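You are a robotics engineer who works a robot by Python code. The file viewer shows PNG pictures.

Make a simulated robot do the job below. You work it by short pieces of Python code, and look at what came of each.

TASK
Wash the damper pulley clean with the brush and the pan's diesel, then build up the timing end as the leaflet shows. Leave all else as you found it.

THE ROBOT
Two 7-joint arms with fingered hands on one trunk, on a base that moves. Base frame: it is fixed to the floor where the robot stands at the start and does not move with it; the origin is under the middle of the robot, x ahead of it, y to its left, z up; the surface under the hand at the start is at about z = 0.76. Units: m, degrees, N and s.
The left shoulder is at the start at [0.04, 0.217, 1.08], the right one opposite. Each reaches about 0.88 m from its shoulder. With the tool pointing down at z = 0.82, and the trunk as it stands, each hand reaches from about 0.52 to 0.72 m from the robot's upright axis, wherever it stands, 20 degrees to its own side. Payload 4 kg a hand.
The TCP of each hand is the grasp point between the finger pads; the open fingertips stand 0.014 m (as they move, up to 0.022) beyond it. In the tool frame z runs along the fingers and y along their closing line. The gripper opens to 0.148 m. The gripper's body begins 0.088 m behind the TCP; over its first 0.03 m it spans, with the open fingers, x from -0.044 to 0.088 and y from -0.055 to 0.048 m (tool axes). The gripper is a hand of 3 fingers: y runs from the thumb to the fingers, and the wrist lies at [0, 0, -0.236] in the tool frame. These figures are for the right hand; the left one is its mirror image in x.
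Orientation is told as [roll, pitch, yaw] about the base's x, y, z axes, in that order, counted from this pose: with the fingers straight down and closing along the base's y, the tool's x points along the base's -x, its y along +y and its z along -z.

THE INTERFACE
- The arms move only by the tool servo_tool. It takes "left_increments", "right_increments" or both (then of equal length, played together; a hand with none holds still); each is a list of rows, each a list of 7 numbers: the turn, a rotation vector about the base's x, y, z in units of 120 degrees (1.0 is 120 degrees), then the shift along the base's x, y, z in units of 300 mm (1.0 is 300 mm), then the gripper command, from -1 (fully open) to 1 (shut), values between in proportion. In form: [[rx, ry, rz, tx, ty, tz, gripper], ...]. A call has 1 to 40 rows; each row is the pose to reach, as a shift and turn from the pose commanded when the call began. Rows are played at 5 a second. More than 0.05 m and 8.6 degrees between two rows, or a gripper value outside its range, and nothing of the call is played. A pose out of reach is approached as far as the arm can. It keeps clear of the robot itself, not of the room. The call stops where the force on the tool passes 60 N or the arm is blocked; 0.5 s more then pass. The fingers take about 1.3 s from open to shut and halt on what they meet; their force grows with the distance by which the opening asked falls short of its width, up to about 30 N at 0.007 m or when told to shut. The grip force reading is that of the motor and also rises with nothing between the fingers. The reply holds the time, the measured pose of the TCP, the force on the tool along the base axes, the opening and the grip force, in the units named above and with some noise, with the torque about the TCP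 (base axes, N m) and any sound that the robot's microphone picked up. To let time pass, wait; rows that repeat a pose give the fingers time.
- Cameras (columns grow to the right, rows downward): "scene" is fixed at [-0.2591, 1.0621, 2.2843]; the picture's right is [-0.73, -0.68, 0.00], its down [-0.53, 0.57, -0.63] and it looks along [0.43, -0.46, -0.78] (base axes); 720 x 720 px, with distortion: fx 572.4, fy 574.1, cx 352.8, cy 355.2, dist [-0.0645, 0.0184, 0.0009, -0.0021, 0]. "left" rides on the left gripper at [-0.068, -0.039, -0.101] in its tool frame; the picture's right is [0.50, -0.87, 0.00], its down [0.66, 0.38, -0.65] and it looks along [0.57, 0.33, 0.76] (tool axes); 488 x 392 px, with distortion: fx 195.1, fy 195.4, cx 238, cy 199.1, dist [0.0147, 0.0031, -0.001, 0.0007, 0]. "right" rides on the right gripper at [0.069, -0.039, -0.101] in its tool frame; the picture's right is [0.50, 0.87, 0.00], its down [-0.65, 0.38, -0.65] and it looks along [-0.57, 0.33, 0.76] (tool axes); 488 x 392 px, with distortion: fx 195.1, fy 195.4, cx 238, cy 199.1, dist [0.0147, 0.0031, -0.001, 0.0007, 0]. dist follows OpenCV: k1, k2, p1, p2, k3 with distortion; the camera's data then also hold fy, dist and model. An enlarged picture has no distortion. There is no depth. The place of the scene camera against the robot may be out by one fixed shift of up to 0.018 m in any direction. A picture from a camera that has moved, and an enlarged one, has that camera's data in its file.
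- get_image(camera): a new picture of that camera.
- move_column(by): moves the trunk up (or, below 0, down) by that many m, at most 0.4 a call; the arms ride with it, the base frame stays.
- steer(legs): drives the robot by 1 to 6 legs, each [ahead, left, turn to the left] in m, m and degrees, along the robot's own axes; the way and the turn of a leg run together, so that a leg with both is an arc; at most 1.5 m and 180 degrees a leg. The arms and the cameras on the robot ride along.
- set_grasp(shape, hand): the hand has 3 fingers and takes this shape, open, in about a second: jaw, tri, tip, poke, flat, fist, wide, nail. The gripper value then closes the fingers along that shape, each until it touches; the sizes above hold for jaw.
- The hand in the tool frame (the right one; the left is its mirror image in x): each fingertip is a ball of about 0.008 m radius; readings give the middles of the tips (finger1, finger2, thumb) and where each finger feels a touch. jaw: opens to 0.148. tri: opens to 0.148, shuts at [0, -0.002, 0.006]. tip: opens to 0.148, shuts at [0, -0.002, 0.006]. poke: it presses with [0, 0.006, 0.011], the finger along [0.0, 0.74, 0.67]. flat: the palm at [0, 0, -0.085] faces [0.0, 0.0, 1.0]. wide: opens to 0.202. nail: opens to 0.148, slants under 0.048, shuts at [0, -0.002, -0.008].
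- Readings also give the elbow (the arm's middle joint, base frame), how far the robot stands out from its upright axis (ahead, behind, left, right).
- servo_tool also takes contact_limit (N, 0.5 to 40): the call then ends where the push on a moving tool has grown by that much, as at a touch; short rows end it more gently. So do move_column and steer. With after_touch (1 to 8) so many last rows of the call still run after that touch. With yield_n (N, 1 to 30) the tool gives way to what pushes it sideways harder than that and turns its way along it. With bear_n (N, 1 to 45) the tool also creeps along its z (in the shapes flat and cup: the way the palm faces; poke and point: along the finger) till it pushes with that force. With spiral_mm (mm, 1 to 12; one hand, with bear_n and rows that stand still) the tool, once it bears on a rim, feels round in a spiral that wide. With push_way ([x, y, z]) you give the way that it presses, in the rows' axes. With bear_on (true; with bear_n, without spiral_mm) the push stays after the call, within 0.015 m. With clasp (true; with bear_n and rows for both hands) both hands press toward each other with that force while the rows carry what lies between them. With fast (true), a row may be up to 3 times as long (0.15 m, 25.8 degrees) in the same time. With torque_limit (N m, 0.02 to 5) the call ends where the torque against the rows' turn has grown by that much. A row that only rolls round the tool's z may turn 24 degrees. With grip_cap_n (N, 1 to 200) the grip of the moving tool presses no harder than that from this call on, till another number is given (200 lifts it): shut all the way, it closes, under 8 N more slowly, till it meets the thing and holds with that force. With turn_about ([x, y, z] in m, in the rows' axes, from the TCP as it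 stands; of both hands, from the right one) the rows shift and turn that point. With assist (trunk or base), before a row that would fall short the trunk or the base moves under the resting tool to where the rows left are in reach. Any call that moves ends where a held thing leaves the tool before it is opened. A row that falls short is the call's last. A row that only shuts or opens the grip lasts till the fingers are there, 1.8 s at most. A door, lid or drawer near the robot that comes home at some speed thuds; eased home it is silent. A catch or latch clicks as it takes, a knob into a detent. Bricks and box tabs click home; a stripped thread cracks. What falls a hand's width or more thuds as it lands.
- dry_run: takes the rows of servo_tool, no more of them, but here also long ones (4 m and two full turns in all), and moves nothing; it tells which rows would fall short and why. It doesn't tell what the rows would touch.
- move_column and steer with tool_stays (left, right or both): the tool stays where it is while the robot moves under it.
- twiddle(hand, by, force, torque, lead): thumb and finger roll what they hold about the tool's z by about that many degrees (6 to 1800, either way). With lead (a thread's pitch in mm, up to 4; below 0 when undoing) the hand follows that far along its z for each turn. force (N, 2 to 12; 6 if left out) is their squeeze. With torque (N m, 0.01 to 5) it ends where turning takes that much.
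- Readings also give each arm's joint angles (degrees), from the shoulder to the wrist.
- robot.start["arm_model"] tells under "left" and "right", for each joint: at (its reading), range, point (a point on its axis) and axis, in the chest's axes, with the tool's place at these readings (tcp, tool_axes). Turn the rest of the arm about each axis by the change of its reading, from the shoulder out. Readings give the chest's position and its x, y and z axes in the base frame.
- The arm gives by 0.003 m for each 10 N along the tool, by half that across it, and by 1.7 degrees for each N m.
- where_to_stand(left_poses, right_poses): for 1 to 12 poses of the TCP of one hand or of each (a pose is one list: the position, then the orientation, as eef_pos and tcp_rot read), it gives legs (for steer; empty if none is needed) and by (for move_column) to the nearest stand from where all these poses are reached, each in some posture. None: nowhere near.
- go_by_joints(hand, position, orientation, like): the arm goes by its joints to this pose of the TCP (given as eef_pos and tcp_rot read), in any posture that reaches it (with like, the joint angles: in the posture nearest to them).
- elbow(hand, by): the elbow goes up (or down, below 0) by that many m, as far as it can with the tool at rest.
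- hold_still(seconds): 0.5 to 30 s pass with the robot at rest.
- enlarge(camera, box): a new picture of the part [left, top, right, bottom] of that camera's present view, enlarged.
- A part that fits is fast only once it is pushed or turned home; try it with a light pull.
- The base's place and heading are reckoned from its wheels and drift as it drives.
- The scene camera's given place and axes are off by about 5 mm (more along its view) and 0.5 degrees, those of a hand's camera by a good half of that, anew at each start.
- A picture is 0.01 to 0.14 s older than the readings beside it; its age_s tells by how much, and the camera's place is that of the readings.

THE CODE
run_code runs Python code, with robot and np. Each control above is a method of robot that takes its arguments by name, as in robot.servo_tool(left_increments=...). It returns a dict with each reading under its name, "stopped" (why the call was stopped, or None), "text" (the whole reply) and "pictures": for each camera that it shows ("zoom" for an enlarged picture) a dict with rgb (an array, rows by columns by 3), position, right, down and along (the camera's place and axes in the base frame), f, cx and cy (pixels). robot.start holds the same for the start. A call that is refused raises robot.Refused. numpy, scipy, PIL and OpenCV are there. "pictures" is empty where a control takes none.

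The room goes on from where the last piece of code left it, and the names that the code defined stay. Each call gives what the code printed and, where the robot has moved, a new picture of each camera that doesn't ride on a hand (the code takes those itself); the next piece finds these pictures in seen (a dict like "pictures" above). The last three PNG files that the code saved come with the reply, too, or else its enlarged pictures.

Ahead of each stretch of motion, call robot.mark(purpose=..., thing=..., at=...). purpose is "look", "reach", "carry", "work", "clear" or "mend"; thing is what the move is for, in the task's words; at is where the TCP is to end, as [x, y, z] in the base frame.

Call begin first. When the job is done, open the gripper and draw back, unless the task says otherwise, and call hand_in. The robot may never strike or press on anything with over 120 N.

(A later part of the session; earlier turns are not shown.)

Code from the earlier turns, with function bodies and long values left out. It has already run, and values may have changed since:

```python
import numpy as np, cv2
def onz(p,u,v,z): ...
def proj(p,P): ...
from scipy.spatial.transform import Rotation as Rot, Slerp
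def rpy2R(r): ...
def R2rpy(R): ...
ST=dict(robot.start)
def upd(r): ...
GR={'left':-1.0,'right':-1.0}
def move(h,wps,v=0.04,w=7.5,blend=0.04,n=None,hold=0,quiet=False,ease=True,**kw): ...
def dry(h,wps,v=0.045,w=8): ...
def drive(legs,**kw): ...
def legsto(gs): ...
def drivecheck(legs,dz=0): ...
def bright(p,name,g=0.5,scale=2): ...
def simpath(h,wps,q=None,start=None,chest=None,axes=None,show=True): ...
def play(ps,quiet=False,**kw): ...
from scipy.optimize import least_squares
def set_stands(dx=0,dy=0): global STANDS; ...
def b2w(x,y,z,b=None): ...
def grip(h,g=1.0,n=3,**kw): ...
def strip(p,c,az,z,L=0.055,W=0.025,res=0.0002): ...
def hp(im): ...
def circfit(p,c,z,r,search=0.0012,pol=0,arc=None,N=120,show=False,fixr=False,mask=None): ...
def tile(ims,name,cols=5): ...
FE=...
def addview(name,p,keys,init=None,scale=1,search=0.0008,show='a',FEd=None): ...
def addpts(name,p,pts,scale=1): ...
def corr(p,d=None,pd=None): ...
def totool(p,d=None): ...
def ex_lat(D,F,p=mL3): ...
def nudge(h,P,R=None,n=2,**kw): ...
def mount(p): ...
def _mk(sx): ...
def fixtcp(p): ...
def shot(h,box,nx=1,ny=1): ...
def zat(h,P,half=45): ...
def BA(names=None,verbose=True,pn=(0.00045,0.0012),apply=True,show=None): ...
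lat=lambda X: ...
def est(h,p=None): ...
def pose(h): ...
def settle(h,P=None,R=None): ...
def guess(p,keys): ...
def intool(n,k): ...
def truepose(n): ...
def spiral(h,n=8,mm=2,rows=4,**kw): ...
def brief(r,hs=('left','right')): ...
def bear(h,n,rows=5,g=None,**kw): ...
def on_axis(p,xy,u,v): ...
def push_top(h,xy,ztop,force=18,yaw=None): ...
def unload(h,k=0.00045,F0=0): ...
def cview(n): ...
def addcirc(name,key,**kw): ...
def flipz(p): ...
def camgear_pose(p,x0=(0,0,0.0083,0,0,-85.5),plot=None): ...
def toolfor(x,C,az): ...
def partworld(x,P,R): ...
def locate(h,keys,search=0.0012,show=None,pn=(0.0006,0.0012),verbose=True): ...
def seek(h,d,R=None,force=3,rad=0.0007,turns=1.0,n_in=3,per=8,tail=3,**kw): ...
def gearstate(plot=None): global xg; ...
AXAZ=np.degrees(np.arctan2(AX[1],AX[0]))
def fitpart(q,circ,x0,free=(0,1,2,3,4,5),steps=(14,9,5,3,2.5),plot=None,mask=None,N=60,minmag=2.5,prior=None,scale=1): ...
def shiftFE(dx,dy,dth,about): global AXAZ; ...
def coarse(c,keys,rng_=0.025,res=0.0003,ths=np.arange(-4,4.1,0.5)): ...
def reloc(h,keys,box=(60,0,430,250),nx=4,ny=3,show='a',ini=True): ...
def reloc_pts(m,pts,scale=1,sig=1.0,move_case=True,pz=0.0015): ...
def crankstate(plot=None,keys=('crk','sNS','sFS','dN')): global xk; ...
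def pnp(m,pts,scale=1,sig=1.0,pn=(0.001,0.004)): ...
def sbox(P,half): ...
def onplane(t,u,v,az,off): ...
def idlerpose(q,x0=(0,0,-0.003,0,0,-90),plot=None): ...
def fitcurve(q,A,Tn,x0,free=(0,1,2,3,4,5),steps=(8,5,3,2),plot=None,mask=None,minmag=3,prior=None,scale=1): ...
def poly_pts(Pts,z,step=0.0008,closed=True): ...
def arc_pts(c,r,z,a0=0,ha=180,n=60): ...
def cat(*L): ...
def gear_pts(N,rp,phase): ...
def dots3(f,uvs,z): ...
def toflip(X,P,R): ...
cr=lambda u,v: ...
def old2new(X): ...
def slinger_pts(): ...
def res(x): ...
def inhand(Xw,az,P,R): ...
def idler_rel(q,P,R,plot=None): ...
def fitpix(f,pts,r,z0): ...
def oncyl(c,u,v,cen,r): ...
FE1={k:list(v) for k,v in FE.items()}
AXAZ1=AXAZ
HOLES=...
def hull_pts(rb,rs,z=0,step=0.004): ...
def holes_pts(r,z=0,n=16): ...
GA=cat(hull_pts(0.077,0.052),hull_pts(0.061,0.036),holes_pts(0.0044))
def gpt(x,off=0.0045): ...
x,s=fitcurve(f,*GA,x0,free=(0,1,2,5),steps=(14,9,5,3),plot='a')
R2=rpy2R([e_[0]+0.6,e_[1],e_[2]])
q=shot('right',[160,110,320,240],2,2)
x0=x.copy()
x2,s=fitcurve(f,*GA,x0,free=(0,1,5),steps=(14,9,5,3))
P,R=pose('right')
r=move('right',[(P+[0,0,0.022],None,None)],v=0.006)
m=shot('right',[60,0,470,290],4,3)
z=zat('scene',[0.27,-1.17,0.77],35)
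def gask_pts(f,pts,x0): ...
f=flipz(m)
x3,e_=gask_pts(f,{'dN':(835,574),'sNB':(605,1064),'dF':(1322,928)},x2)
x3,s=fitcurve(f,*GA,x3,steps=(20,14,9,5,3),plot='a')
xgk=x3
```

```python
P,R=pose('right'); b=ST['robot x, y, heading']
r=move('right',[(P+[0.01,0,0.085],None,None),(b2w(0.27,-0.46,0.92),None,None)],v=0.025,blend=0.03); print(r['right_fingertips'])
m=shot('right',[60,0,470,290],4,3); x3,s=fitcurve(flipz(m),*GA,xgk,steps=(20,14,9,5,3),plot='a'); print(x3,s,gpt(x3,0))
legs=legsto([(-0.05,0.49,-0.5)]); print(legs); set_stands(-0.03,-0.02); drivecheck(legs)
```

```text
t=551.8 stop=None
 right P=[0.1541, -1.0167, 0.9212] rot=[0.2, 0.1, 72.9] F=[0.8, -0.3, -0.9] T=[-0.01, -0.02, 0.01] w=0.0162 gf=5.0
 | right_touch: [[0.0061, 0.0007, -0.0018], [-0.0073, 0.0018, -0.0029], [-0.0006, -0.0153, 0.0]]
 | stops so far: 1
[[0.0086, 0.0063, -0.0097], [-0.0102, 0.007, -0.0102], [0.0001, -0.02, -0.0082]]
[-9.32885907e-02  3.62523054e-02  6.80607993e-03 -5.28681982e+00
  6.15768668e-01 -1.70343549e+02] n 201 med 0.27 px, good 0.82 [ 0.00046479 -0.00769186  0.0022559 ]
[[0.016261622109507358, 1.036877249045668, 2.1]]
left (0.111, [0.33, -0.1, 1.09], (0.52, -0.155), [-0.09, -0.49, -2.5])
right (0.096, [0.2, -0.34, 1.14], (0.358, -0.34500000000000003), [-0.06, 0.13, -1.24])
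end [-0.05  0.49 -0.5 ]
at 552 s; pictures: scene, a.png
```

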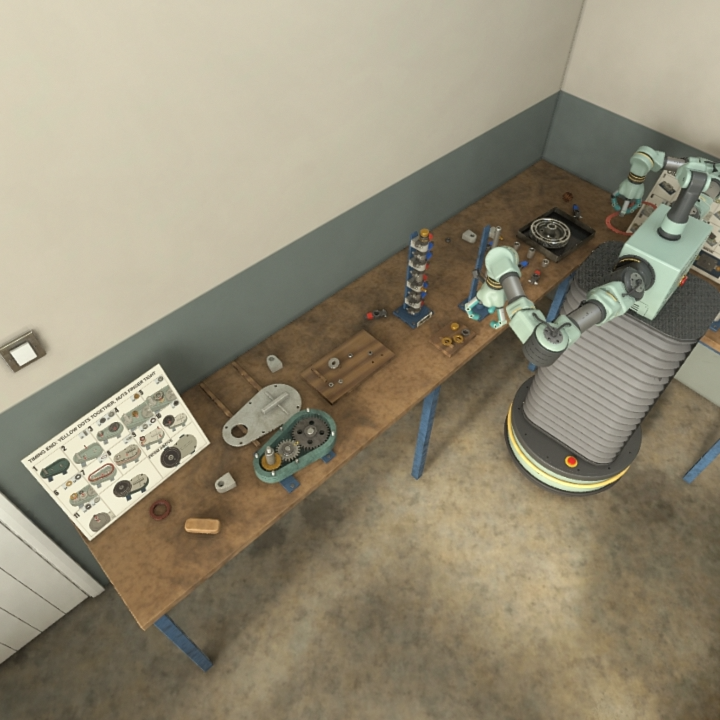

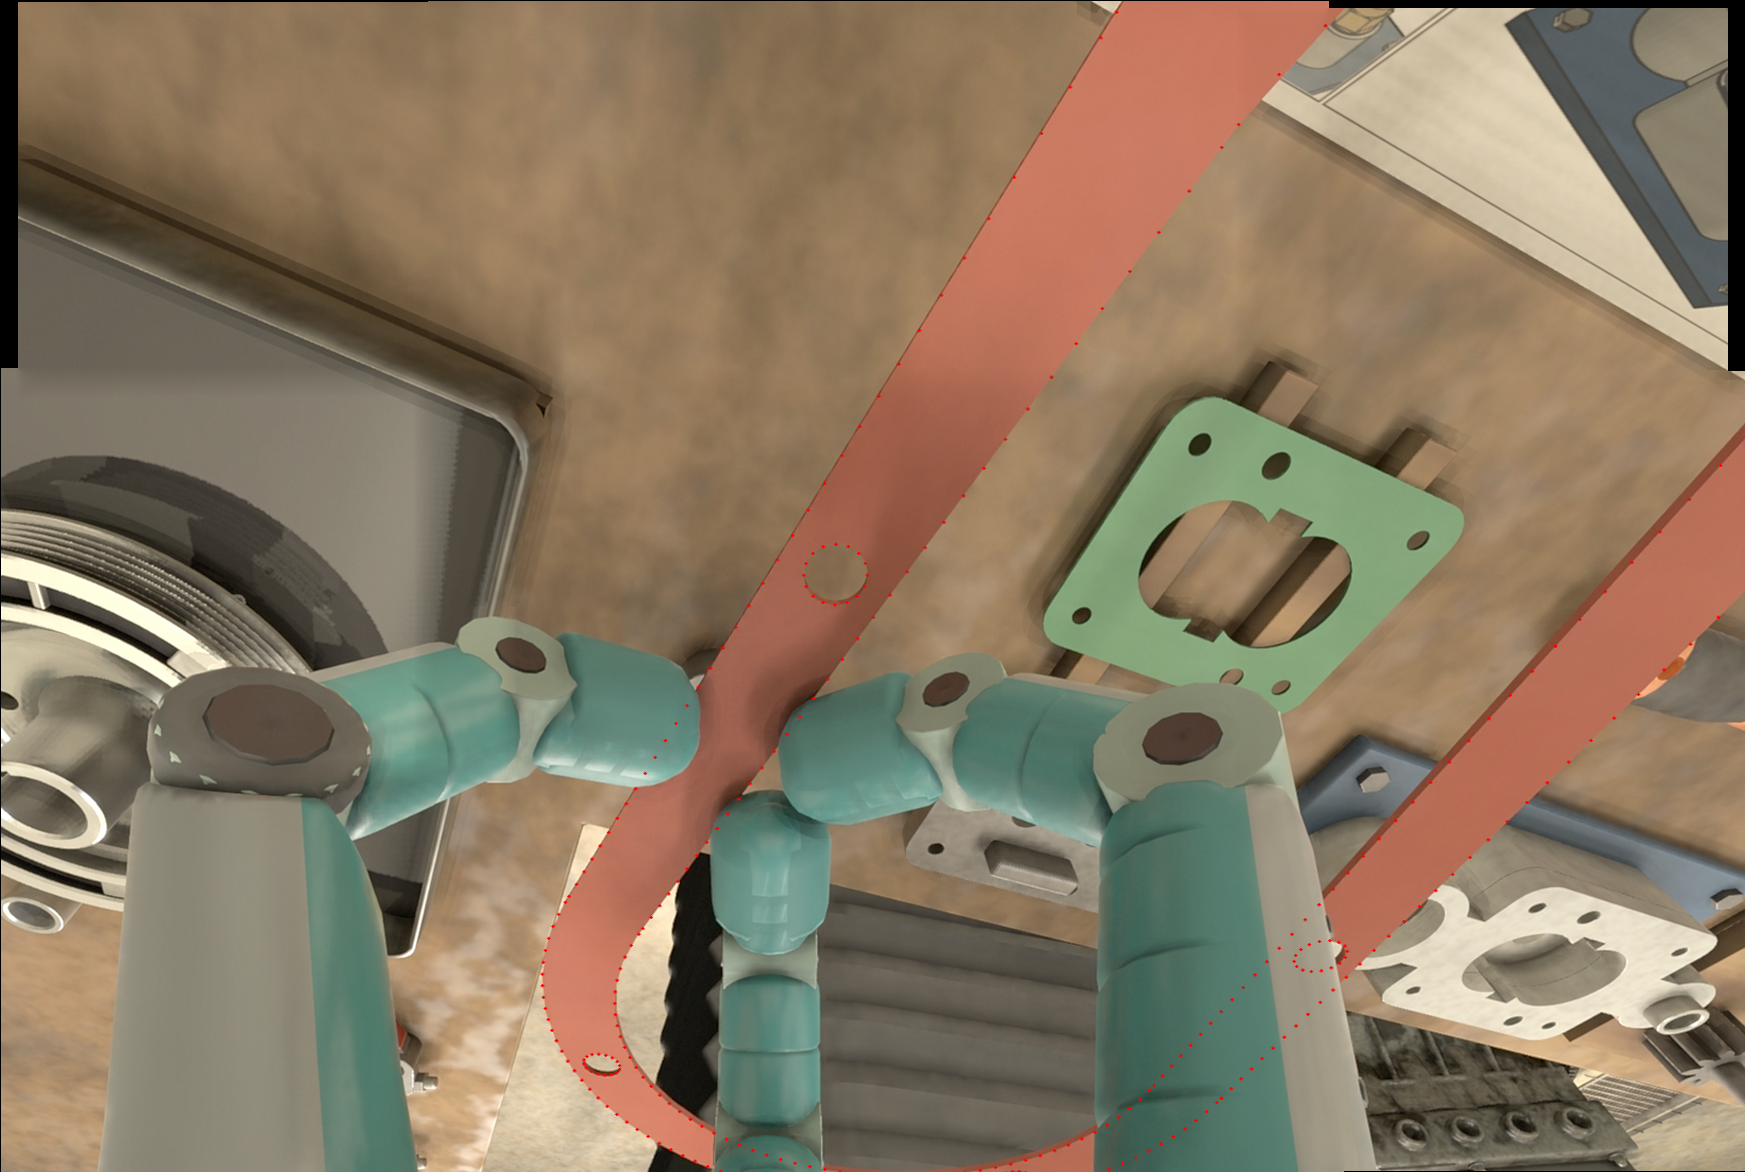

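```python
xgk=x3; r=upd(robot.hold_still(seconds=2)); brief(r,('right',)); print(r['right_fingertips'])
m=shot('right',[60,0,470,290],4,3); x3,s=fitcurve(flipz(m),*GA,xgk,steps=(9,5,3)); print(x3,s,gpt(x3,0))
z=zat('scene',[0.2,-1.0,0.92],22); bright(z,'b',0.8,1)
```

```text
t=553.8 stop=None
 right P=[0.154, -1.0168, 0.9212] rot=[0.4, 0.1, 73.0] F=[-0.7, 0.0, -0.2] T=[0.0, -0.01, -0.01] w=0.0162 gf=4.9
 | right_mean force: [0.08, -0.12, -0.3]
 | right_touch: [[0.0063, 0.0013, -0.0012], [-0.0068, 0.0002, -0.0031], [-0.0012, -0.0142, -0.0003]]
 | stops so far: 1
[[0.0086, 0.0063, -0.0097], [-0.0102, 0.007, -0.0102], [0.0001, -0.02, -0.0082]]
[-9.32739516e-02  3.62344707e-02  6.82188330e-03 -5.28102342e+00
  6.06293311e-01 -1.70331271e+02] n 203 med 0.26 px, good 0.82 [ 0.00048813 -0.00769028  0.00226361]
at 554 s; pictures: scene, b.png
```

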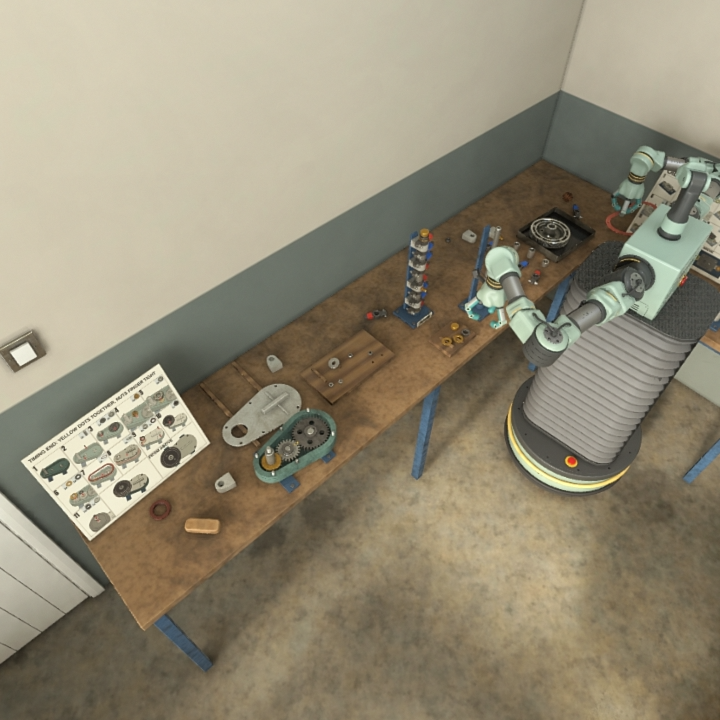

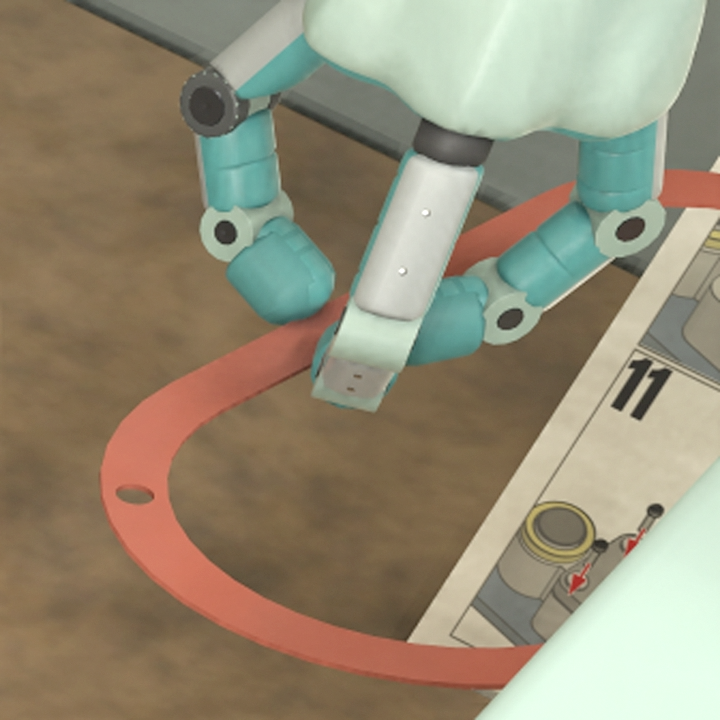

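```python
legs=legsto([(-0.068,0.19,-1.2),(0.015,0.50,-0.5)]); drivecheck(legs)
r=drive(legs)
m=shot('right',[60,0,488,330],4,3); x3,s=fitcurve(flipz(m),*GA,xgk,steps=(14,9,5,3),plot='a'); print(x3,s,gpt(x3,0))
```

```text
left (0.11, [0.33, -0.12, 1.09], (0.52, -0.155), [-0.09, -0.51, -2.53])
right (0.098, [0.22, -0.31, 1.03], (0.358, -0.34500000000000003), [-0.06, 0.24, -1.1])
end [ 0.015  0.5   -0.5  ]
t=560.1 stop=None
 left P=[0.3571, 0.9334, 0.9801] rot=[-0.1, -0.1, 8.9] F=[-0.7, 0.5, -0.2] T=[-0.02, 0.0, 0.0] w=0.0475 gf=0.0
 right P=[0.2798, 0.0425, 0.9227] rot=[0.3, 0.1, 74.5] F=[0.5, 1.1, -0.4] T=[-0.05, -0.01, 0.0] w=0.0162 gf=5.2
 | right_touch: [[0.0062, 0.001, -0.0015], [-0.0073, 0.0019, -0.0031], [-0.0006, -0.0151, -0.0006]]
 | stops so far: 1
 base [0.0194, 0.5036, -1.3] chest [0.0217, 0.5052, 1.1461] out [0.43, 0.276, 0.648, 0.649]
[-9.33690986e-02  3.62029456e-02  6.74119359e-03 -5.12371016e+00
  6.70241473e-01 -1.70320508e+02] n 247 med 0.25 px, good 0.91 [ 0.00040681 -0.00771822  0.00243998]
at 560 s; pictures: scene, a.png
```

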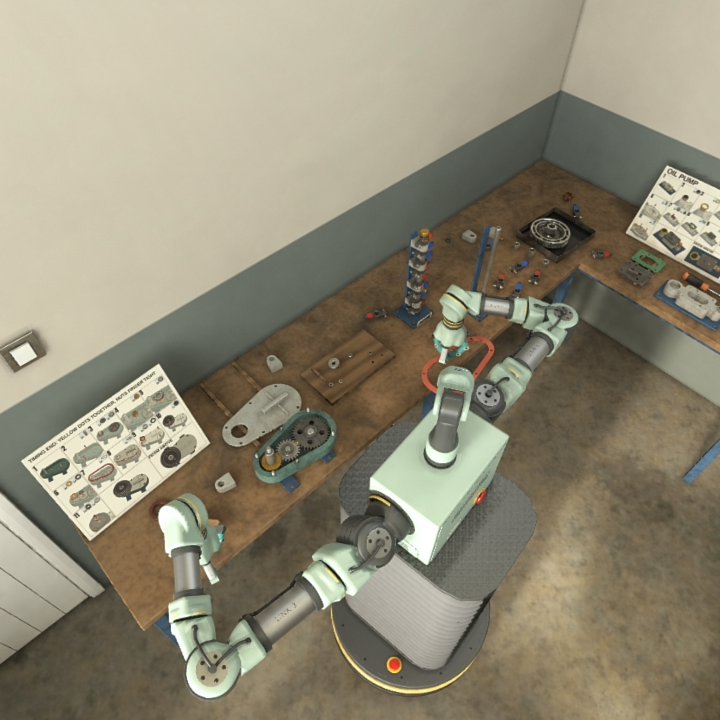

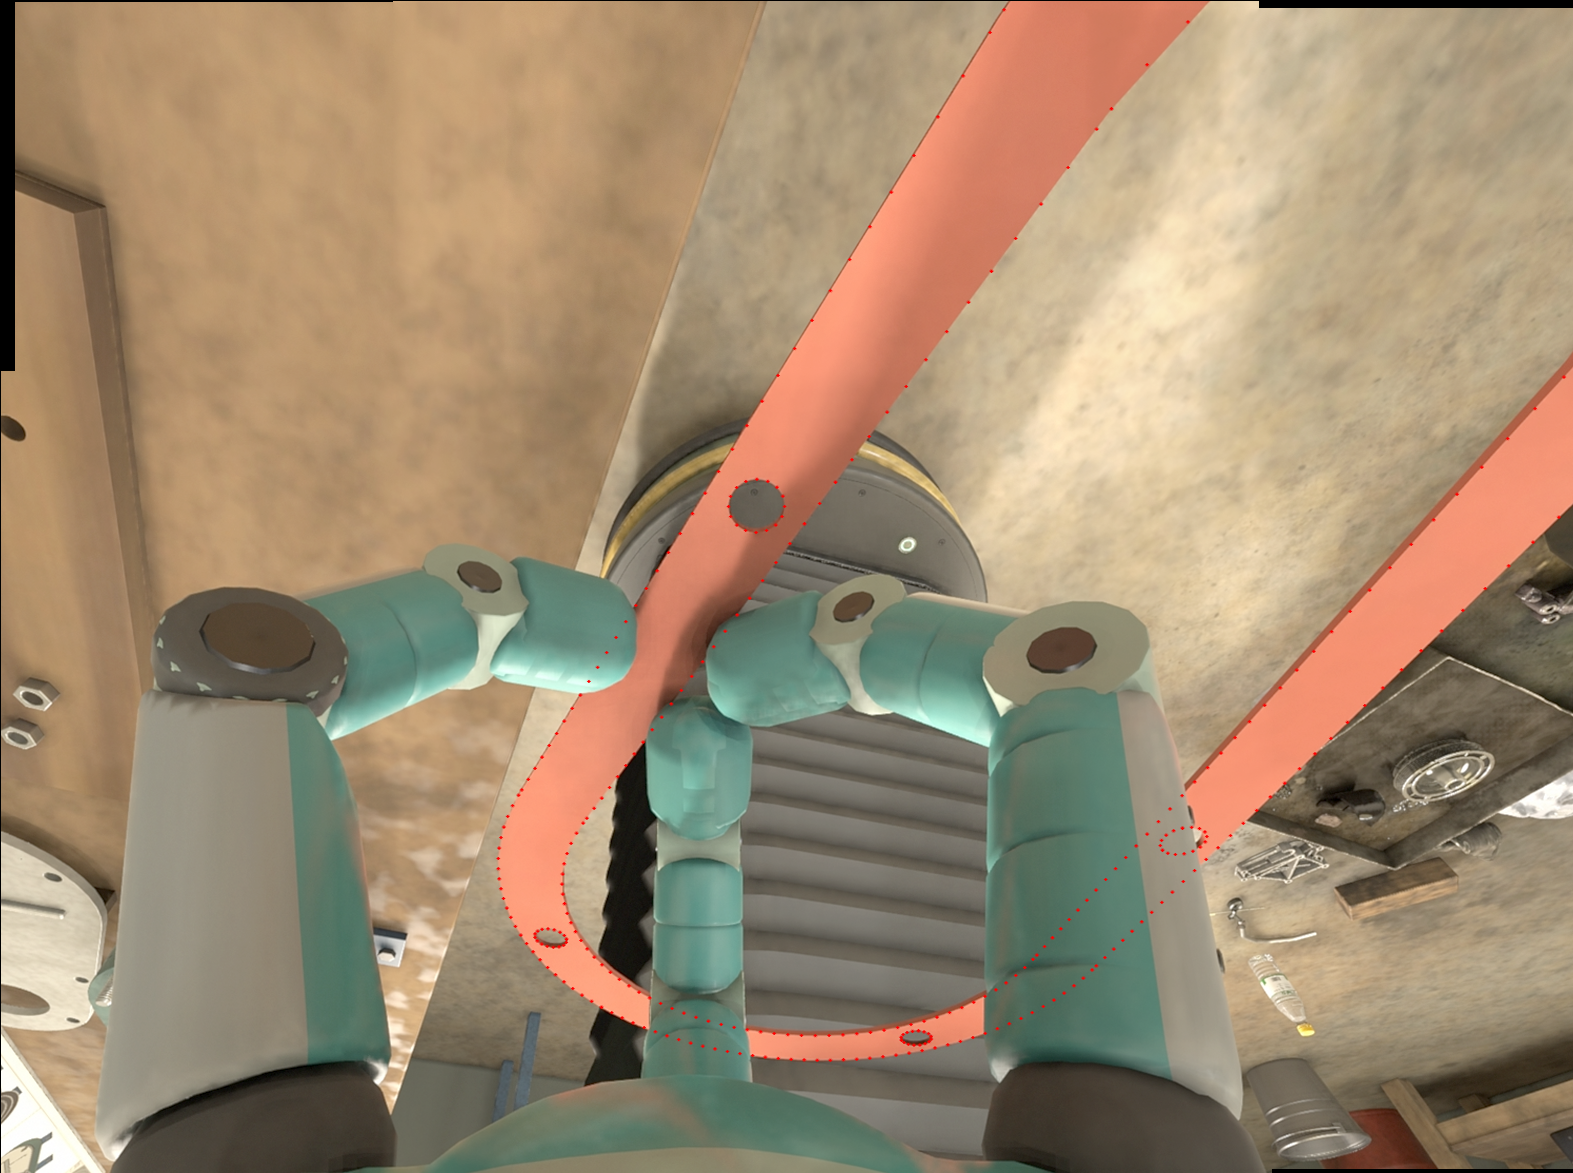

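```python
xgk=x3; c=corr(m); a3,a4=onz(c,35,694,0.7835),onz(c,20,735,0.7835); print(a3,FE['n3'],a4,FE['n4'])
n4true=np.array([0.5462,0.2895]); d=a4[:2]-n4true; print(d)
shiftFE(d[0],d[1],0,[0.5,0.3]); K=np.array(FE['crk'][:3])
Pg,Rg=toolfor(xgk,[K[0],K[1],0.925],AXAZ); print(Pg,R2rpy(Rg))
y1=R2rpy(Rg)[2]%360
wps=[([0.35,0.24,0.935],[0,0,150],None),(Pg+[0,-0.02,0.012],Rot.from_euler('z',-12,degrees=True).as_matrix()@Rg,None)]
set_stands(0.02,0); simpath('right',wps+[(Pg,Rg,None),(Pg-[0,0,0.095],Rg,None)]); dry('right',wps);
```

```text
[0.53979602 0.23661404 0.7835    ] [np.float64(0.5262662199141088), np.float64(0.25793765501847943), np.float64(0.7839947939822499), 0.0042] [0.55572802 0.2673371  0.7835    ] [np.float64(0.5414716608518501), np.float64(0.2884727046528225), np.float64(0.7839947939822499), 0.0042]
[ 0.00952802 -0.0221629 ]
[0.42413099 0.52022518 0.9218739 ] [  -5.16329551   -0.20229099 -106.25850365]
right q [  90.   10. -106.  101. -113.   86. -100.] elbow [0.416 0.249 1.14 ] err 0.0001 clear (0.189, [0.34, 0.01, 1.03], (0.5700000000000001, -0.135))
dry: every row is in reach
right fingertips at the last pose, as now bent (base frame): [[0.436, 0.503, 0.942], [0.427, 0.486, 0.942], [0.408, 0.508, 0.943]]
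at 560 s; pictures: scene
```

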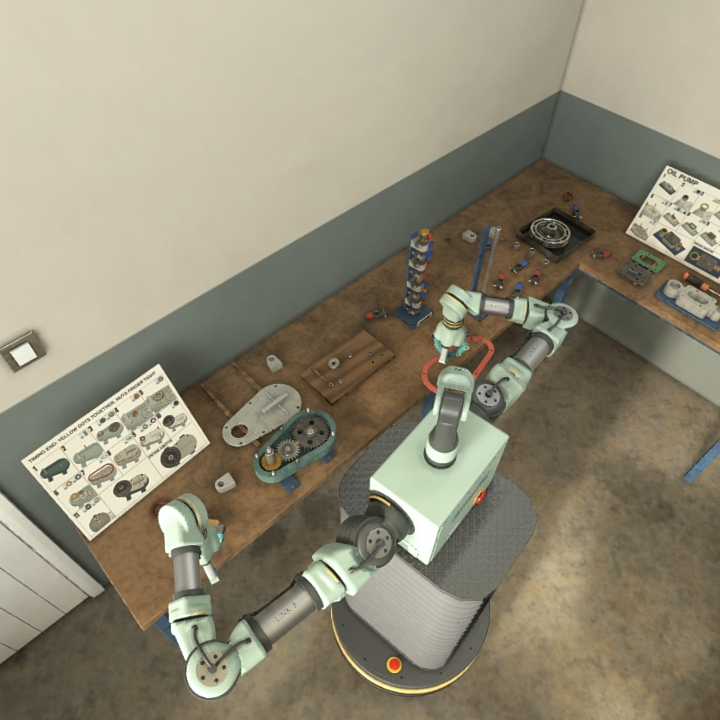

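```python
robot.mark(purpose='carry',thing='red gasket',at=[Pg[0],Pg[1],0.83])
r=move('right',wps,v=0.04,blend=0.06)
m=reloc('right',['sFB','sNB','crk','sNS','sFS'],box=(40,0,488,330)); x3,s=fitcurve(flipz(m),*GA,xgk,steps=(14,9,5,3),plot='b'); print(x3,s,AXAZ,FE['crk'])
```

```text
t=565.8 stop=None
 right P=[0.4257, 0.4985, 0.9346] rot=[-5.2, -0.5, -118.6] F=[0.2, 0.1, -0.3] T=[0.02, 0.03, 0.02] w=0.0145 gf=4.5
 | right_touch: [[0.0064, 0.002, -0.0023], -, [0.0043, -0.0138, 0.0]]
 | stops so far: 1
coarse [ 0.3109  0.029  -0.0256  2.    ]
sFB no rim
Traceback (most recent call last):
  File "code265", line 4, in <module>
    m=reloc('right',['sFB','sNB','crk','sNS','sFS'],box=(40,0,488,330)); x3,s=fitcurve(flipz(m),*GA,xgk,steps=(14,9,5,3),plot='b'); print(x3,s,AXAZ,FE['crk'])
  File "code175", line 38, in reloc
    s=least_squares(res,np.zeros(6),loss='soft_l1',f_scale=2,x_scale=1e-3); x=s.x; shiftFE(x[0],x[1],np.degrees(x[2]),about)
                                                                                   ~~~~~~~^^^^^^^^^^^^^^^^^^^^^^^^^^^^^^^^^^
  File "code175", line 4, in shiftFE
    Rz=Rot.from_euler('z',dth,degrees=True).as_matrix()[:2,:2]; about=np.array(about[:2])
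                                                                               ~~~~~^^^^
IndexError: invalid index to scalar variable.
at 566 s; pictures: scene, 1348_zoom.png, 1349_zoom.png, 1350_zoom.png
```

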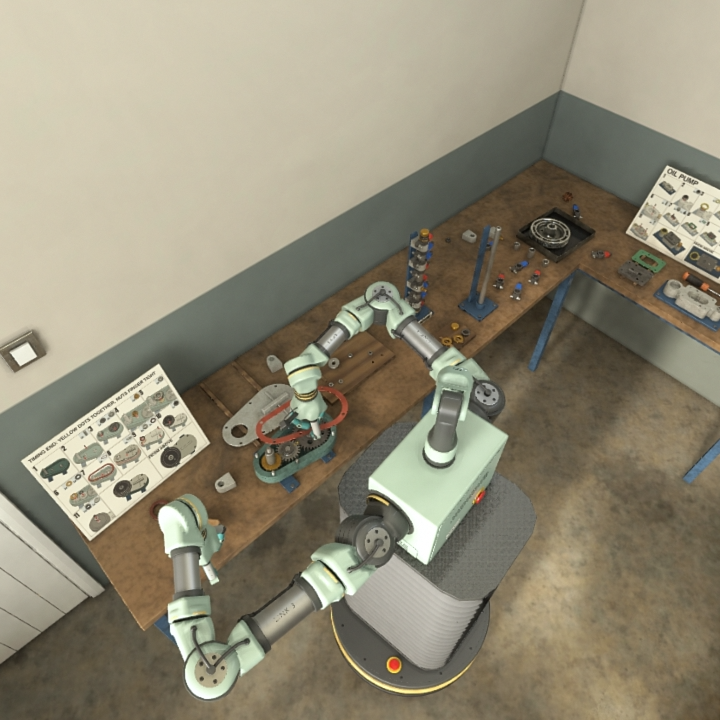

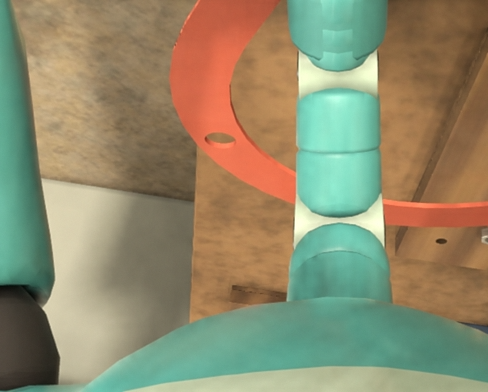

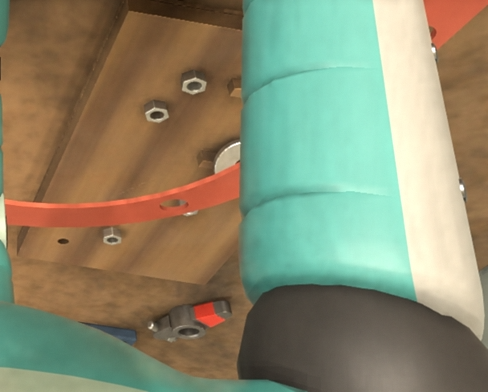

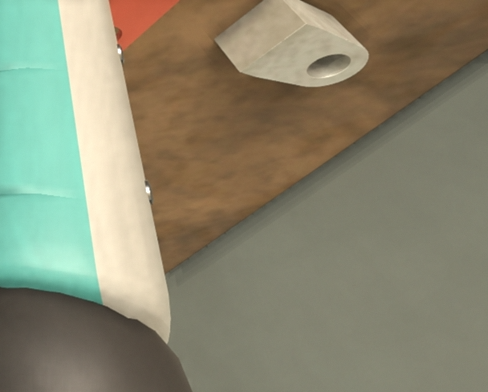

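```python
FE={k:list(v) for k,v in FE1.items()}; AXAZ=AXAZ1; shiftFE(d[0],d[1],0,[0.5,0.3])
print(ST['right_fingertips'])
m=shot('right',[40,0,488,330],4,3); x3,s=fitcurve(flipz(m),*GA,xgk,steps=(24,14,9,5,3),plot='a'); print(x3,s,gpt(x3,0)); print(guess(m,['sFB','sNB','crk','sNS','sFS','dN','dF','idl','cam']))
z=zat('scene',[0.45,0.54,0.88],55); bright(z,'b',0.8,1)
```

```text
[[0.0089, 0.0079, -0.0085], [-0.0098, 0.0039, -0.0117], [-0.0002, -0.0187, -0.0076]]
[-9.08115245e-02  3.88996140e-02  8.31820716e-05 -7.49629768e+00
  2.62002601e+00 -1.70619678e+02] n 154 med 1.16 px, good 0.44 [ 0.00289566 -0.00521033 -0.0037596 ]
{'sFB': (np.float64(1029.204847036037), np.float64(738.1127979345118)), 'sNB': (np.float64(725.0267496180104), np.float64(689.3665275403047)), 'crk': (np.float64(1241.6891029366243), np.float64(-58.98023315236367)), 'sNS': (np.float64(956.1282342240559), np.float64(-205.87508350616565)), 'sFS': (np.float64(1371.0292084791167), np.float64(-126.7857258370326)), 'dN': (np.float64(797.9404838395411), np.float64(257.63241855281353)), 'dF': (np.float64(1173.2239676217641), np.float64(468.1688892377888)), 'idl': (np.float64(989.473347864151), np.float64(322.4212616945109)), 'cam': (np.float64(902.6463926567307), np.float64(596.0893420514143))}
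at 566 s; pictures: a.png, b.png
```

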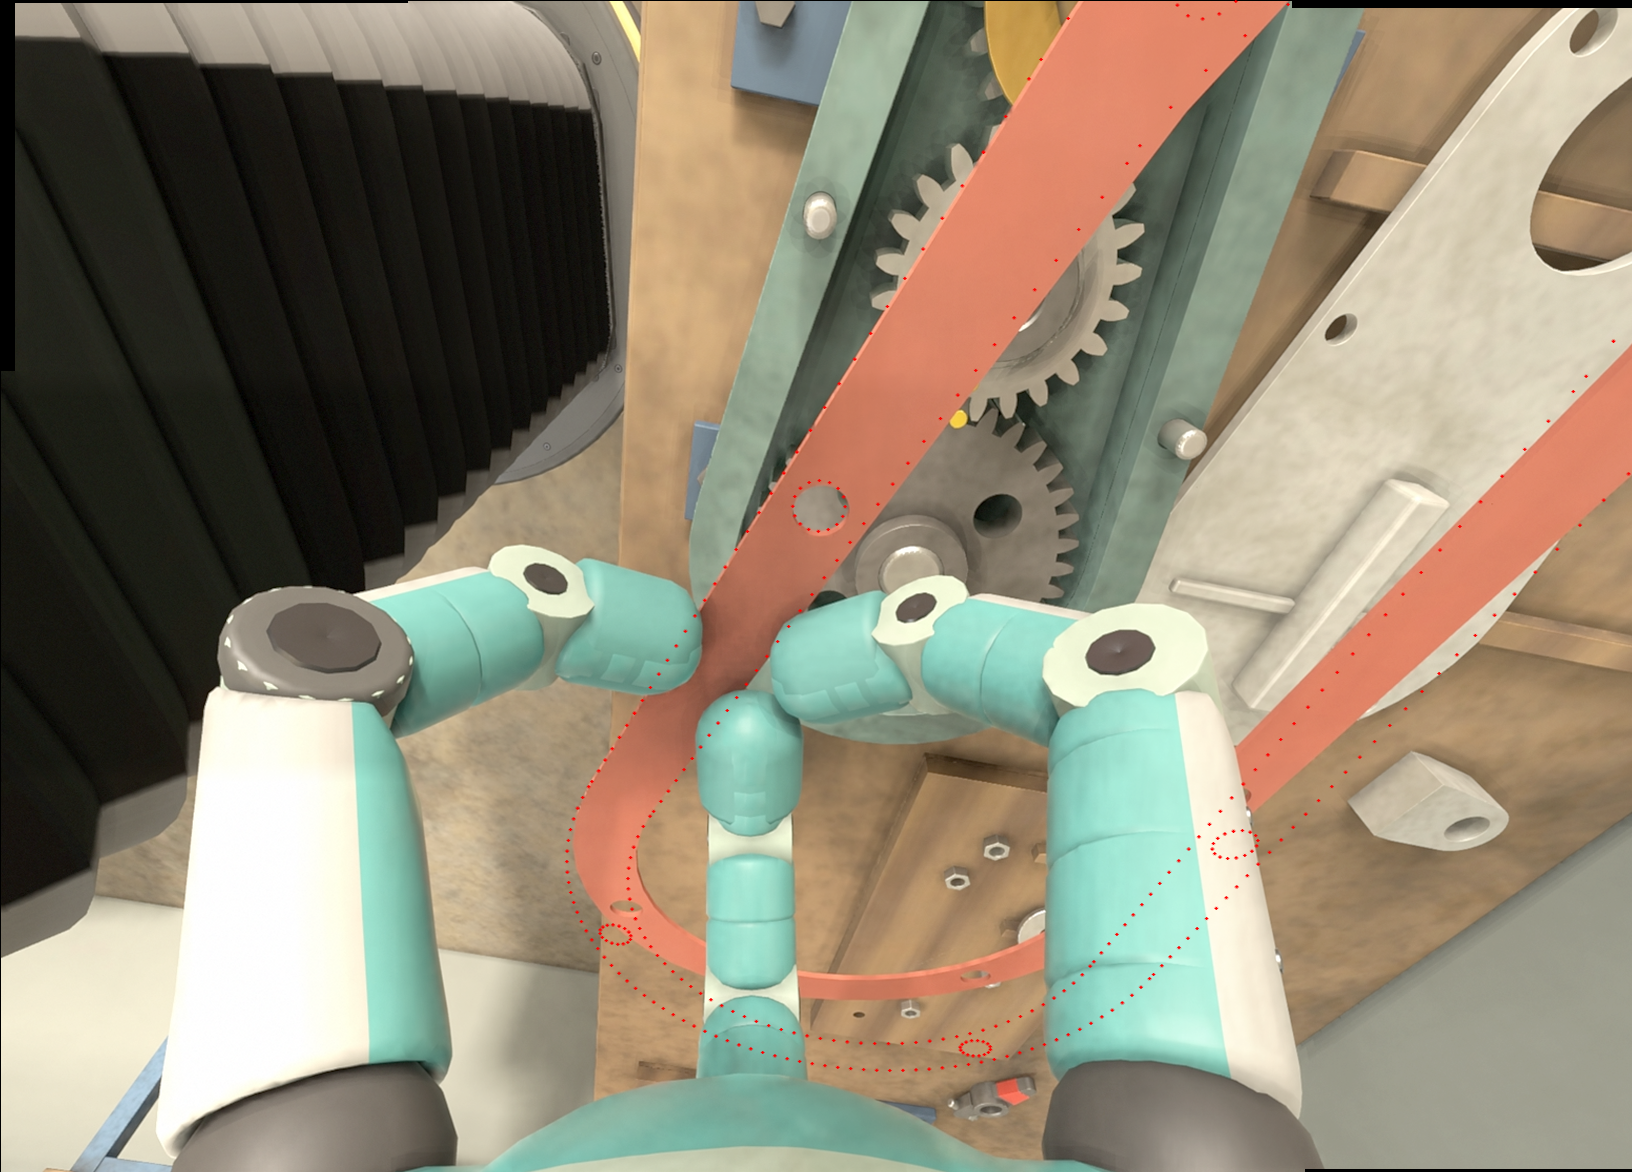

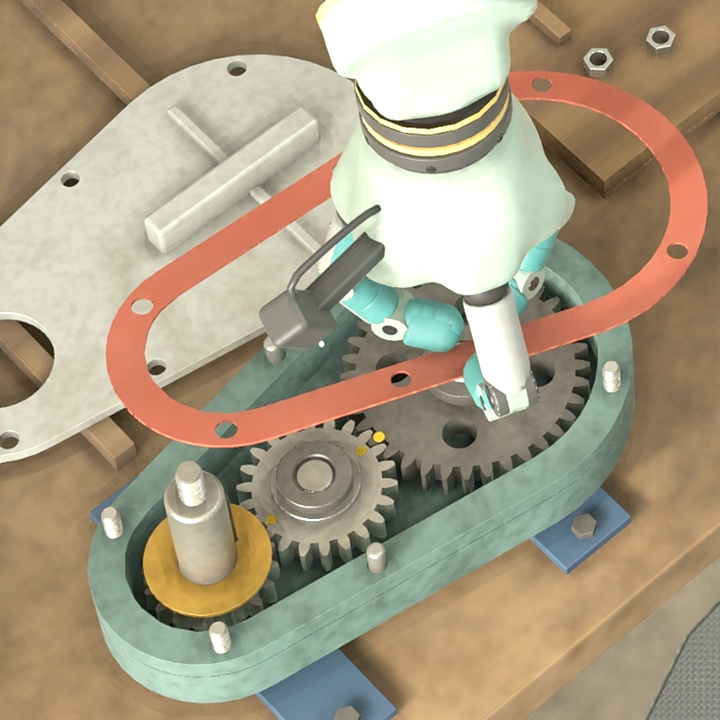

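```python
f=flipz(m); x3,e_=gask_pts(f,{'dN':(820,507),'sNB':(626,908),'sFB':(975,976)},xgk); print(x3,e_)
x3,s=fitcurve(f,*GA,x3,steps=(14,9,5,3),plot='a'); print(x3,s,gpt(x3,0))
c=reloc_pts(m,{'dN':(819,219),'dF':(1189,441),'cam':(911,573)}); print(AXAZ,FE['crk'])
print(partworld(x3,*pose('right')))
```

```text
[-9.46937090e-02  3.55346281e-02  8.18007253e-03 -4.29813779e-01
 -3.95169509e+00 -1.69280565e+02] 0.7829863381825231
[-9.43448127e-02  3.56978489e-02  8.23495124e-03 -4.96292879e-01
 -4.00605252e+00 -1.69224385e+02] n 227 med 0.43 px, good 0.68 [ 3.60674029e-06 -6.70798658e-03  1.78430189e-03]
shift mm [3.63 7.04 3.92] deg [-0.95  0.01 -0.1 ] res px {'dN': [-0.9, -0.6], 'dF': [0.0, 1.1], 'cam': [1.4, -0.2]}
82.49010857576756 [np.float64(0.49066766227417596), np.float64(0.6064888212690787), np.float64(0.9010316912054875), 0.005]
(array([0.50171578, 0.56485811, 0.94254622]), array([ 4.59353479, -4.71066771, 71.77165077]))
at 566 s; pictures: a.png
```

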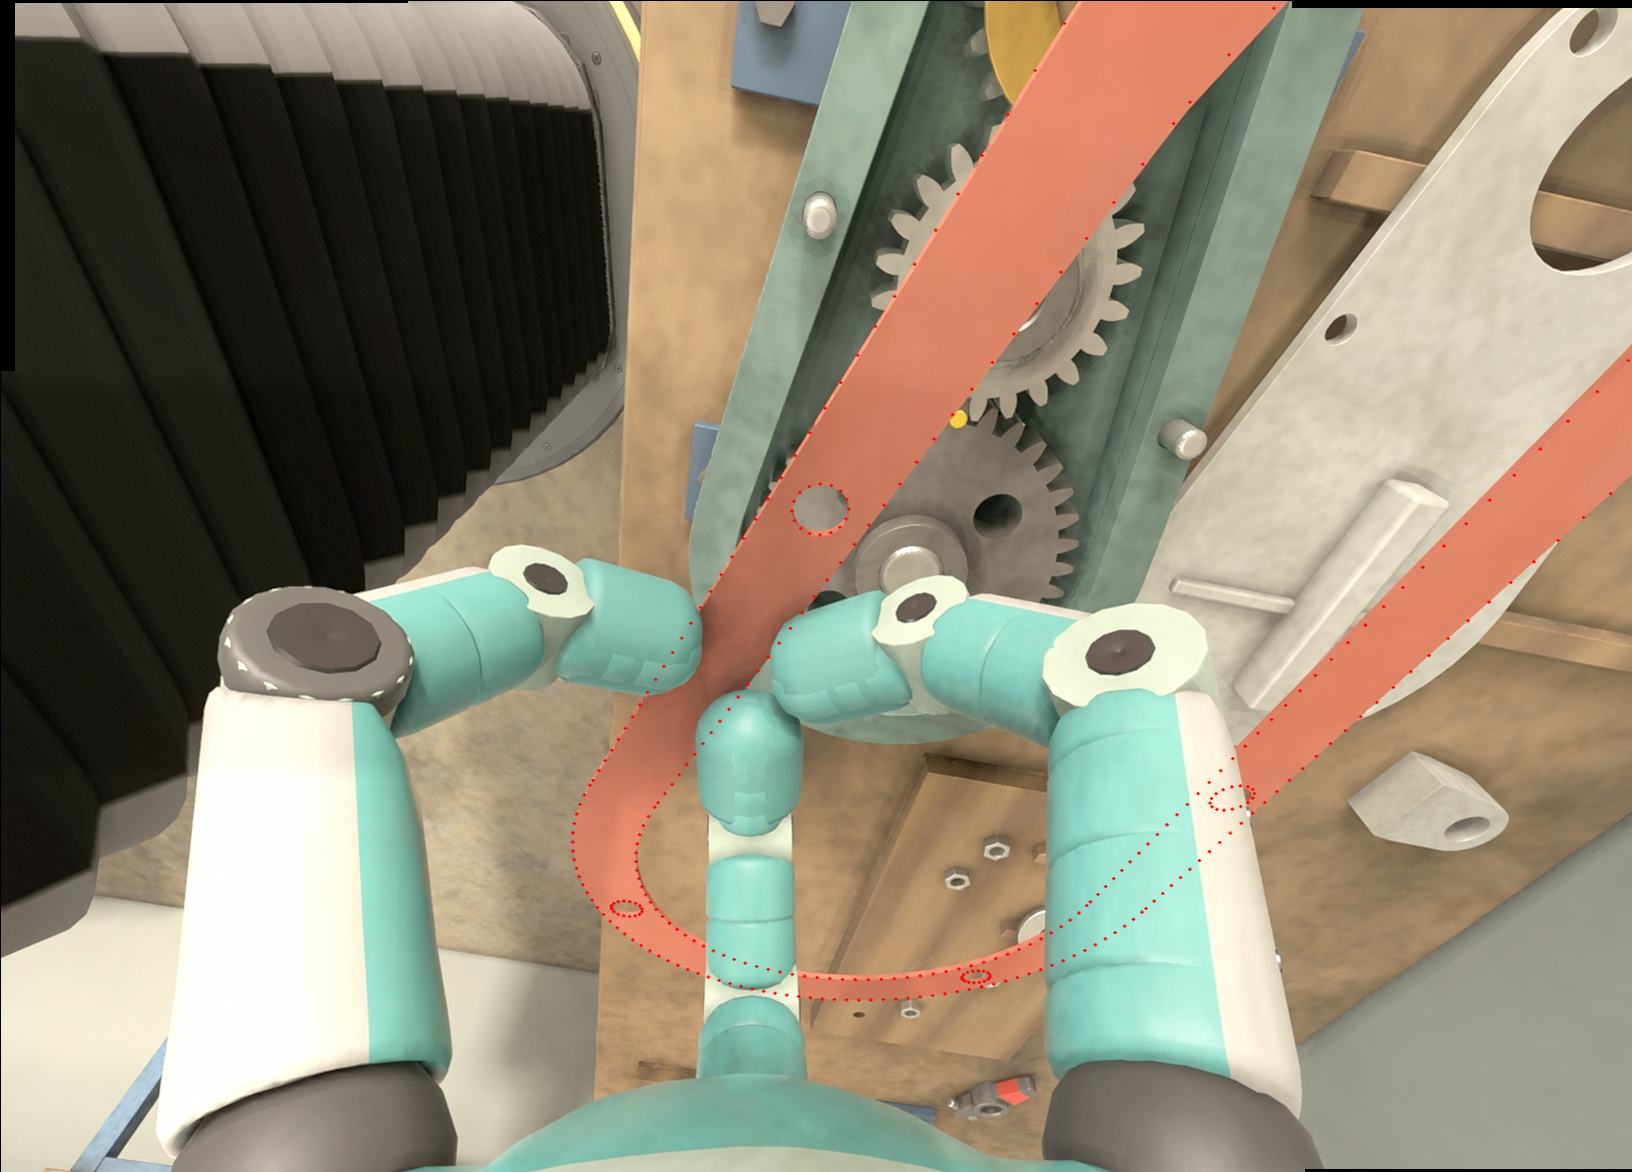

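```python
xgk=x3; K=np.array(FE['crk'][:3]); settle('right',*m['tcp'])
Pg,Rg=toolfor(xgk,[K[0],K[1],0.856],AXAZ); print(Pg,R2rpy(Rg))
r=move('right',[(Pg+[0,0,0.068],Rg,None),(Pg,Rg,None)],v=0.018,w=4,blend=0.012); print(r['right_fingertips'])
m=shot('right',[40,0,488,330],4,3); x3,s=fitcurve(flipz(m),*GA,xgk,steps=(14,9,5,3),plot='a'); print(x3,s,gpt(x3,0)); print(guess(m,['sFB','sNB','crk','sNS','sFS','dN','dF','idl','cam']))
z=zat('scene',[0.45,0.55,0.84],50); bright(z,'b',0.8,1)
```

```text
[0.42710677 0.52774845 0.85425041] [   0.26145756   -4.02816516 -108.27734371]
t=568.0 stop=None
 right P=[0.4252, 0.5248, 0.8516] rot=[0.1, -4.1, -108.2] F=[0.2, 1.1, -0.6] T=[0.01, 0.02, 0.02] w=0.0145 gf=4.5
 | right_touch: [[0.0063, 0.0018, -0.0021], -, [0.0029, -0.0137, 0.0]]
 | stops so far: 1
[[0.0073, 0.0075, -0.0092], [-0.0098, 0.0039, -0.0117], [-0.0002, -0.0187, -0.0076]]
[-9.44081427e-02  3.60056425e-02  9.46698165e-03 -1.62465022e+00
 -3.99495946e+00 -1.69533082e+02] n 217 med 0.76 px, good 0.58 [-0.00037226 -0.0069012   0.00186797]
{'sFB': (np.float64(974.219565925392), np.float64(946.3211393970734)), 'sNB': (np.float64(634.104732053435), np.float64(875.4464275999322)), 'crk': (np.float64(1820.0962433736095), np.float64(449.769222662211)), 'sNS': (np.float64(1264.571712144488), np.float64(-138.94951418482094)), 'sFS': (np.float64(1763.0792764194748), np.float64(177.6201828568553)), 'dN': (np.float64(824.4214218501337), np.float64(459.49373871729574)), 'dF': (np.float64(1213.339923062848), np.float64(748.2874931150538)), 'idl': (np.float64(1047.2190357999457), np.float64(553.9328956503768)), 'cam': (np.float64(863.8199819402078), np.float64(793.2712007292398))}
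at 568 s; pictures: scene, a.png, b.png
```

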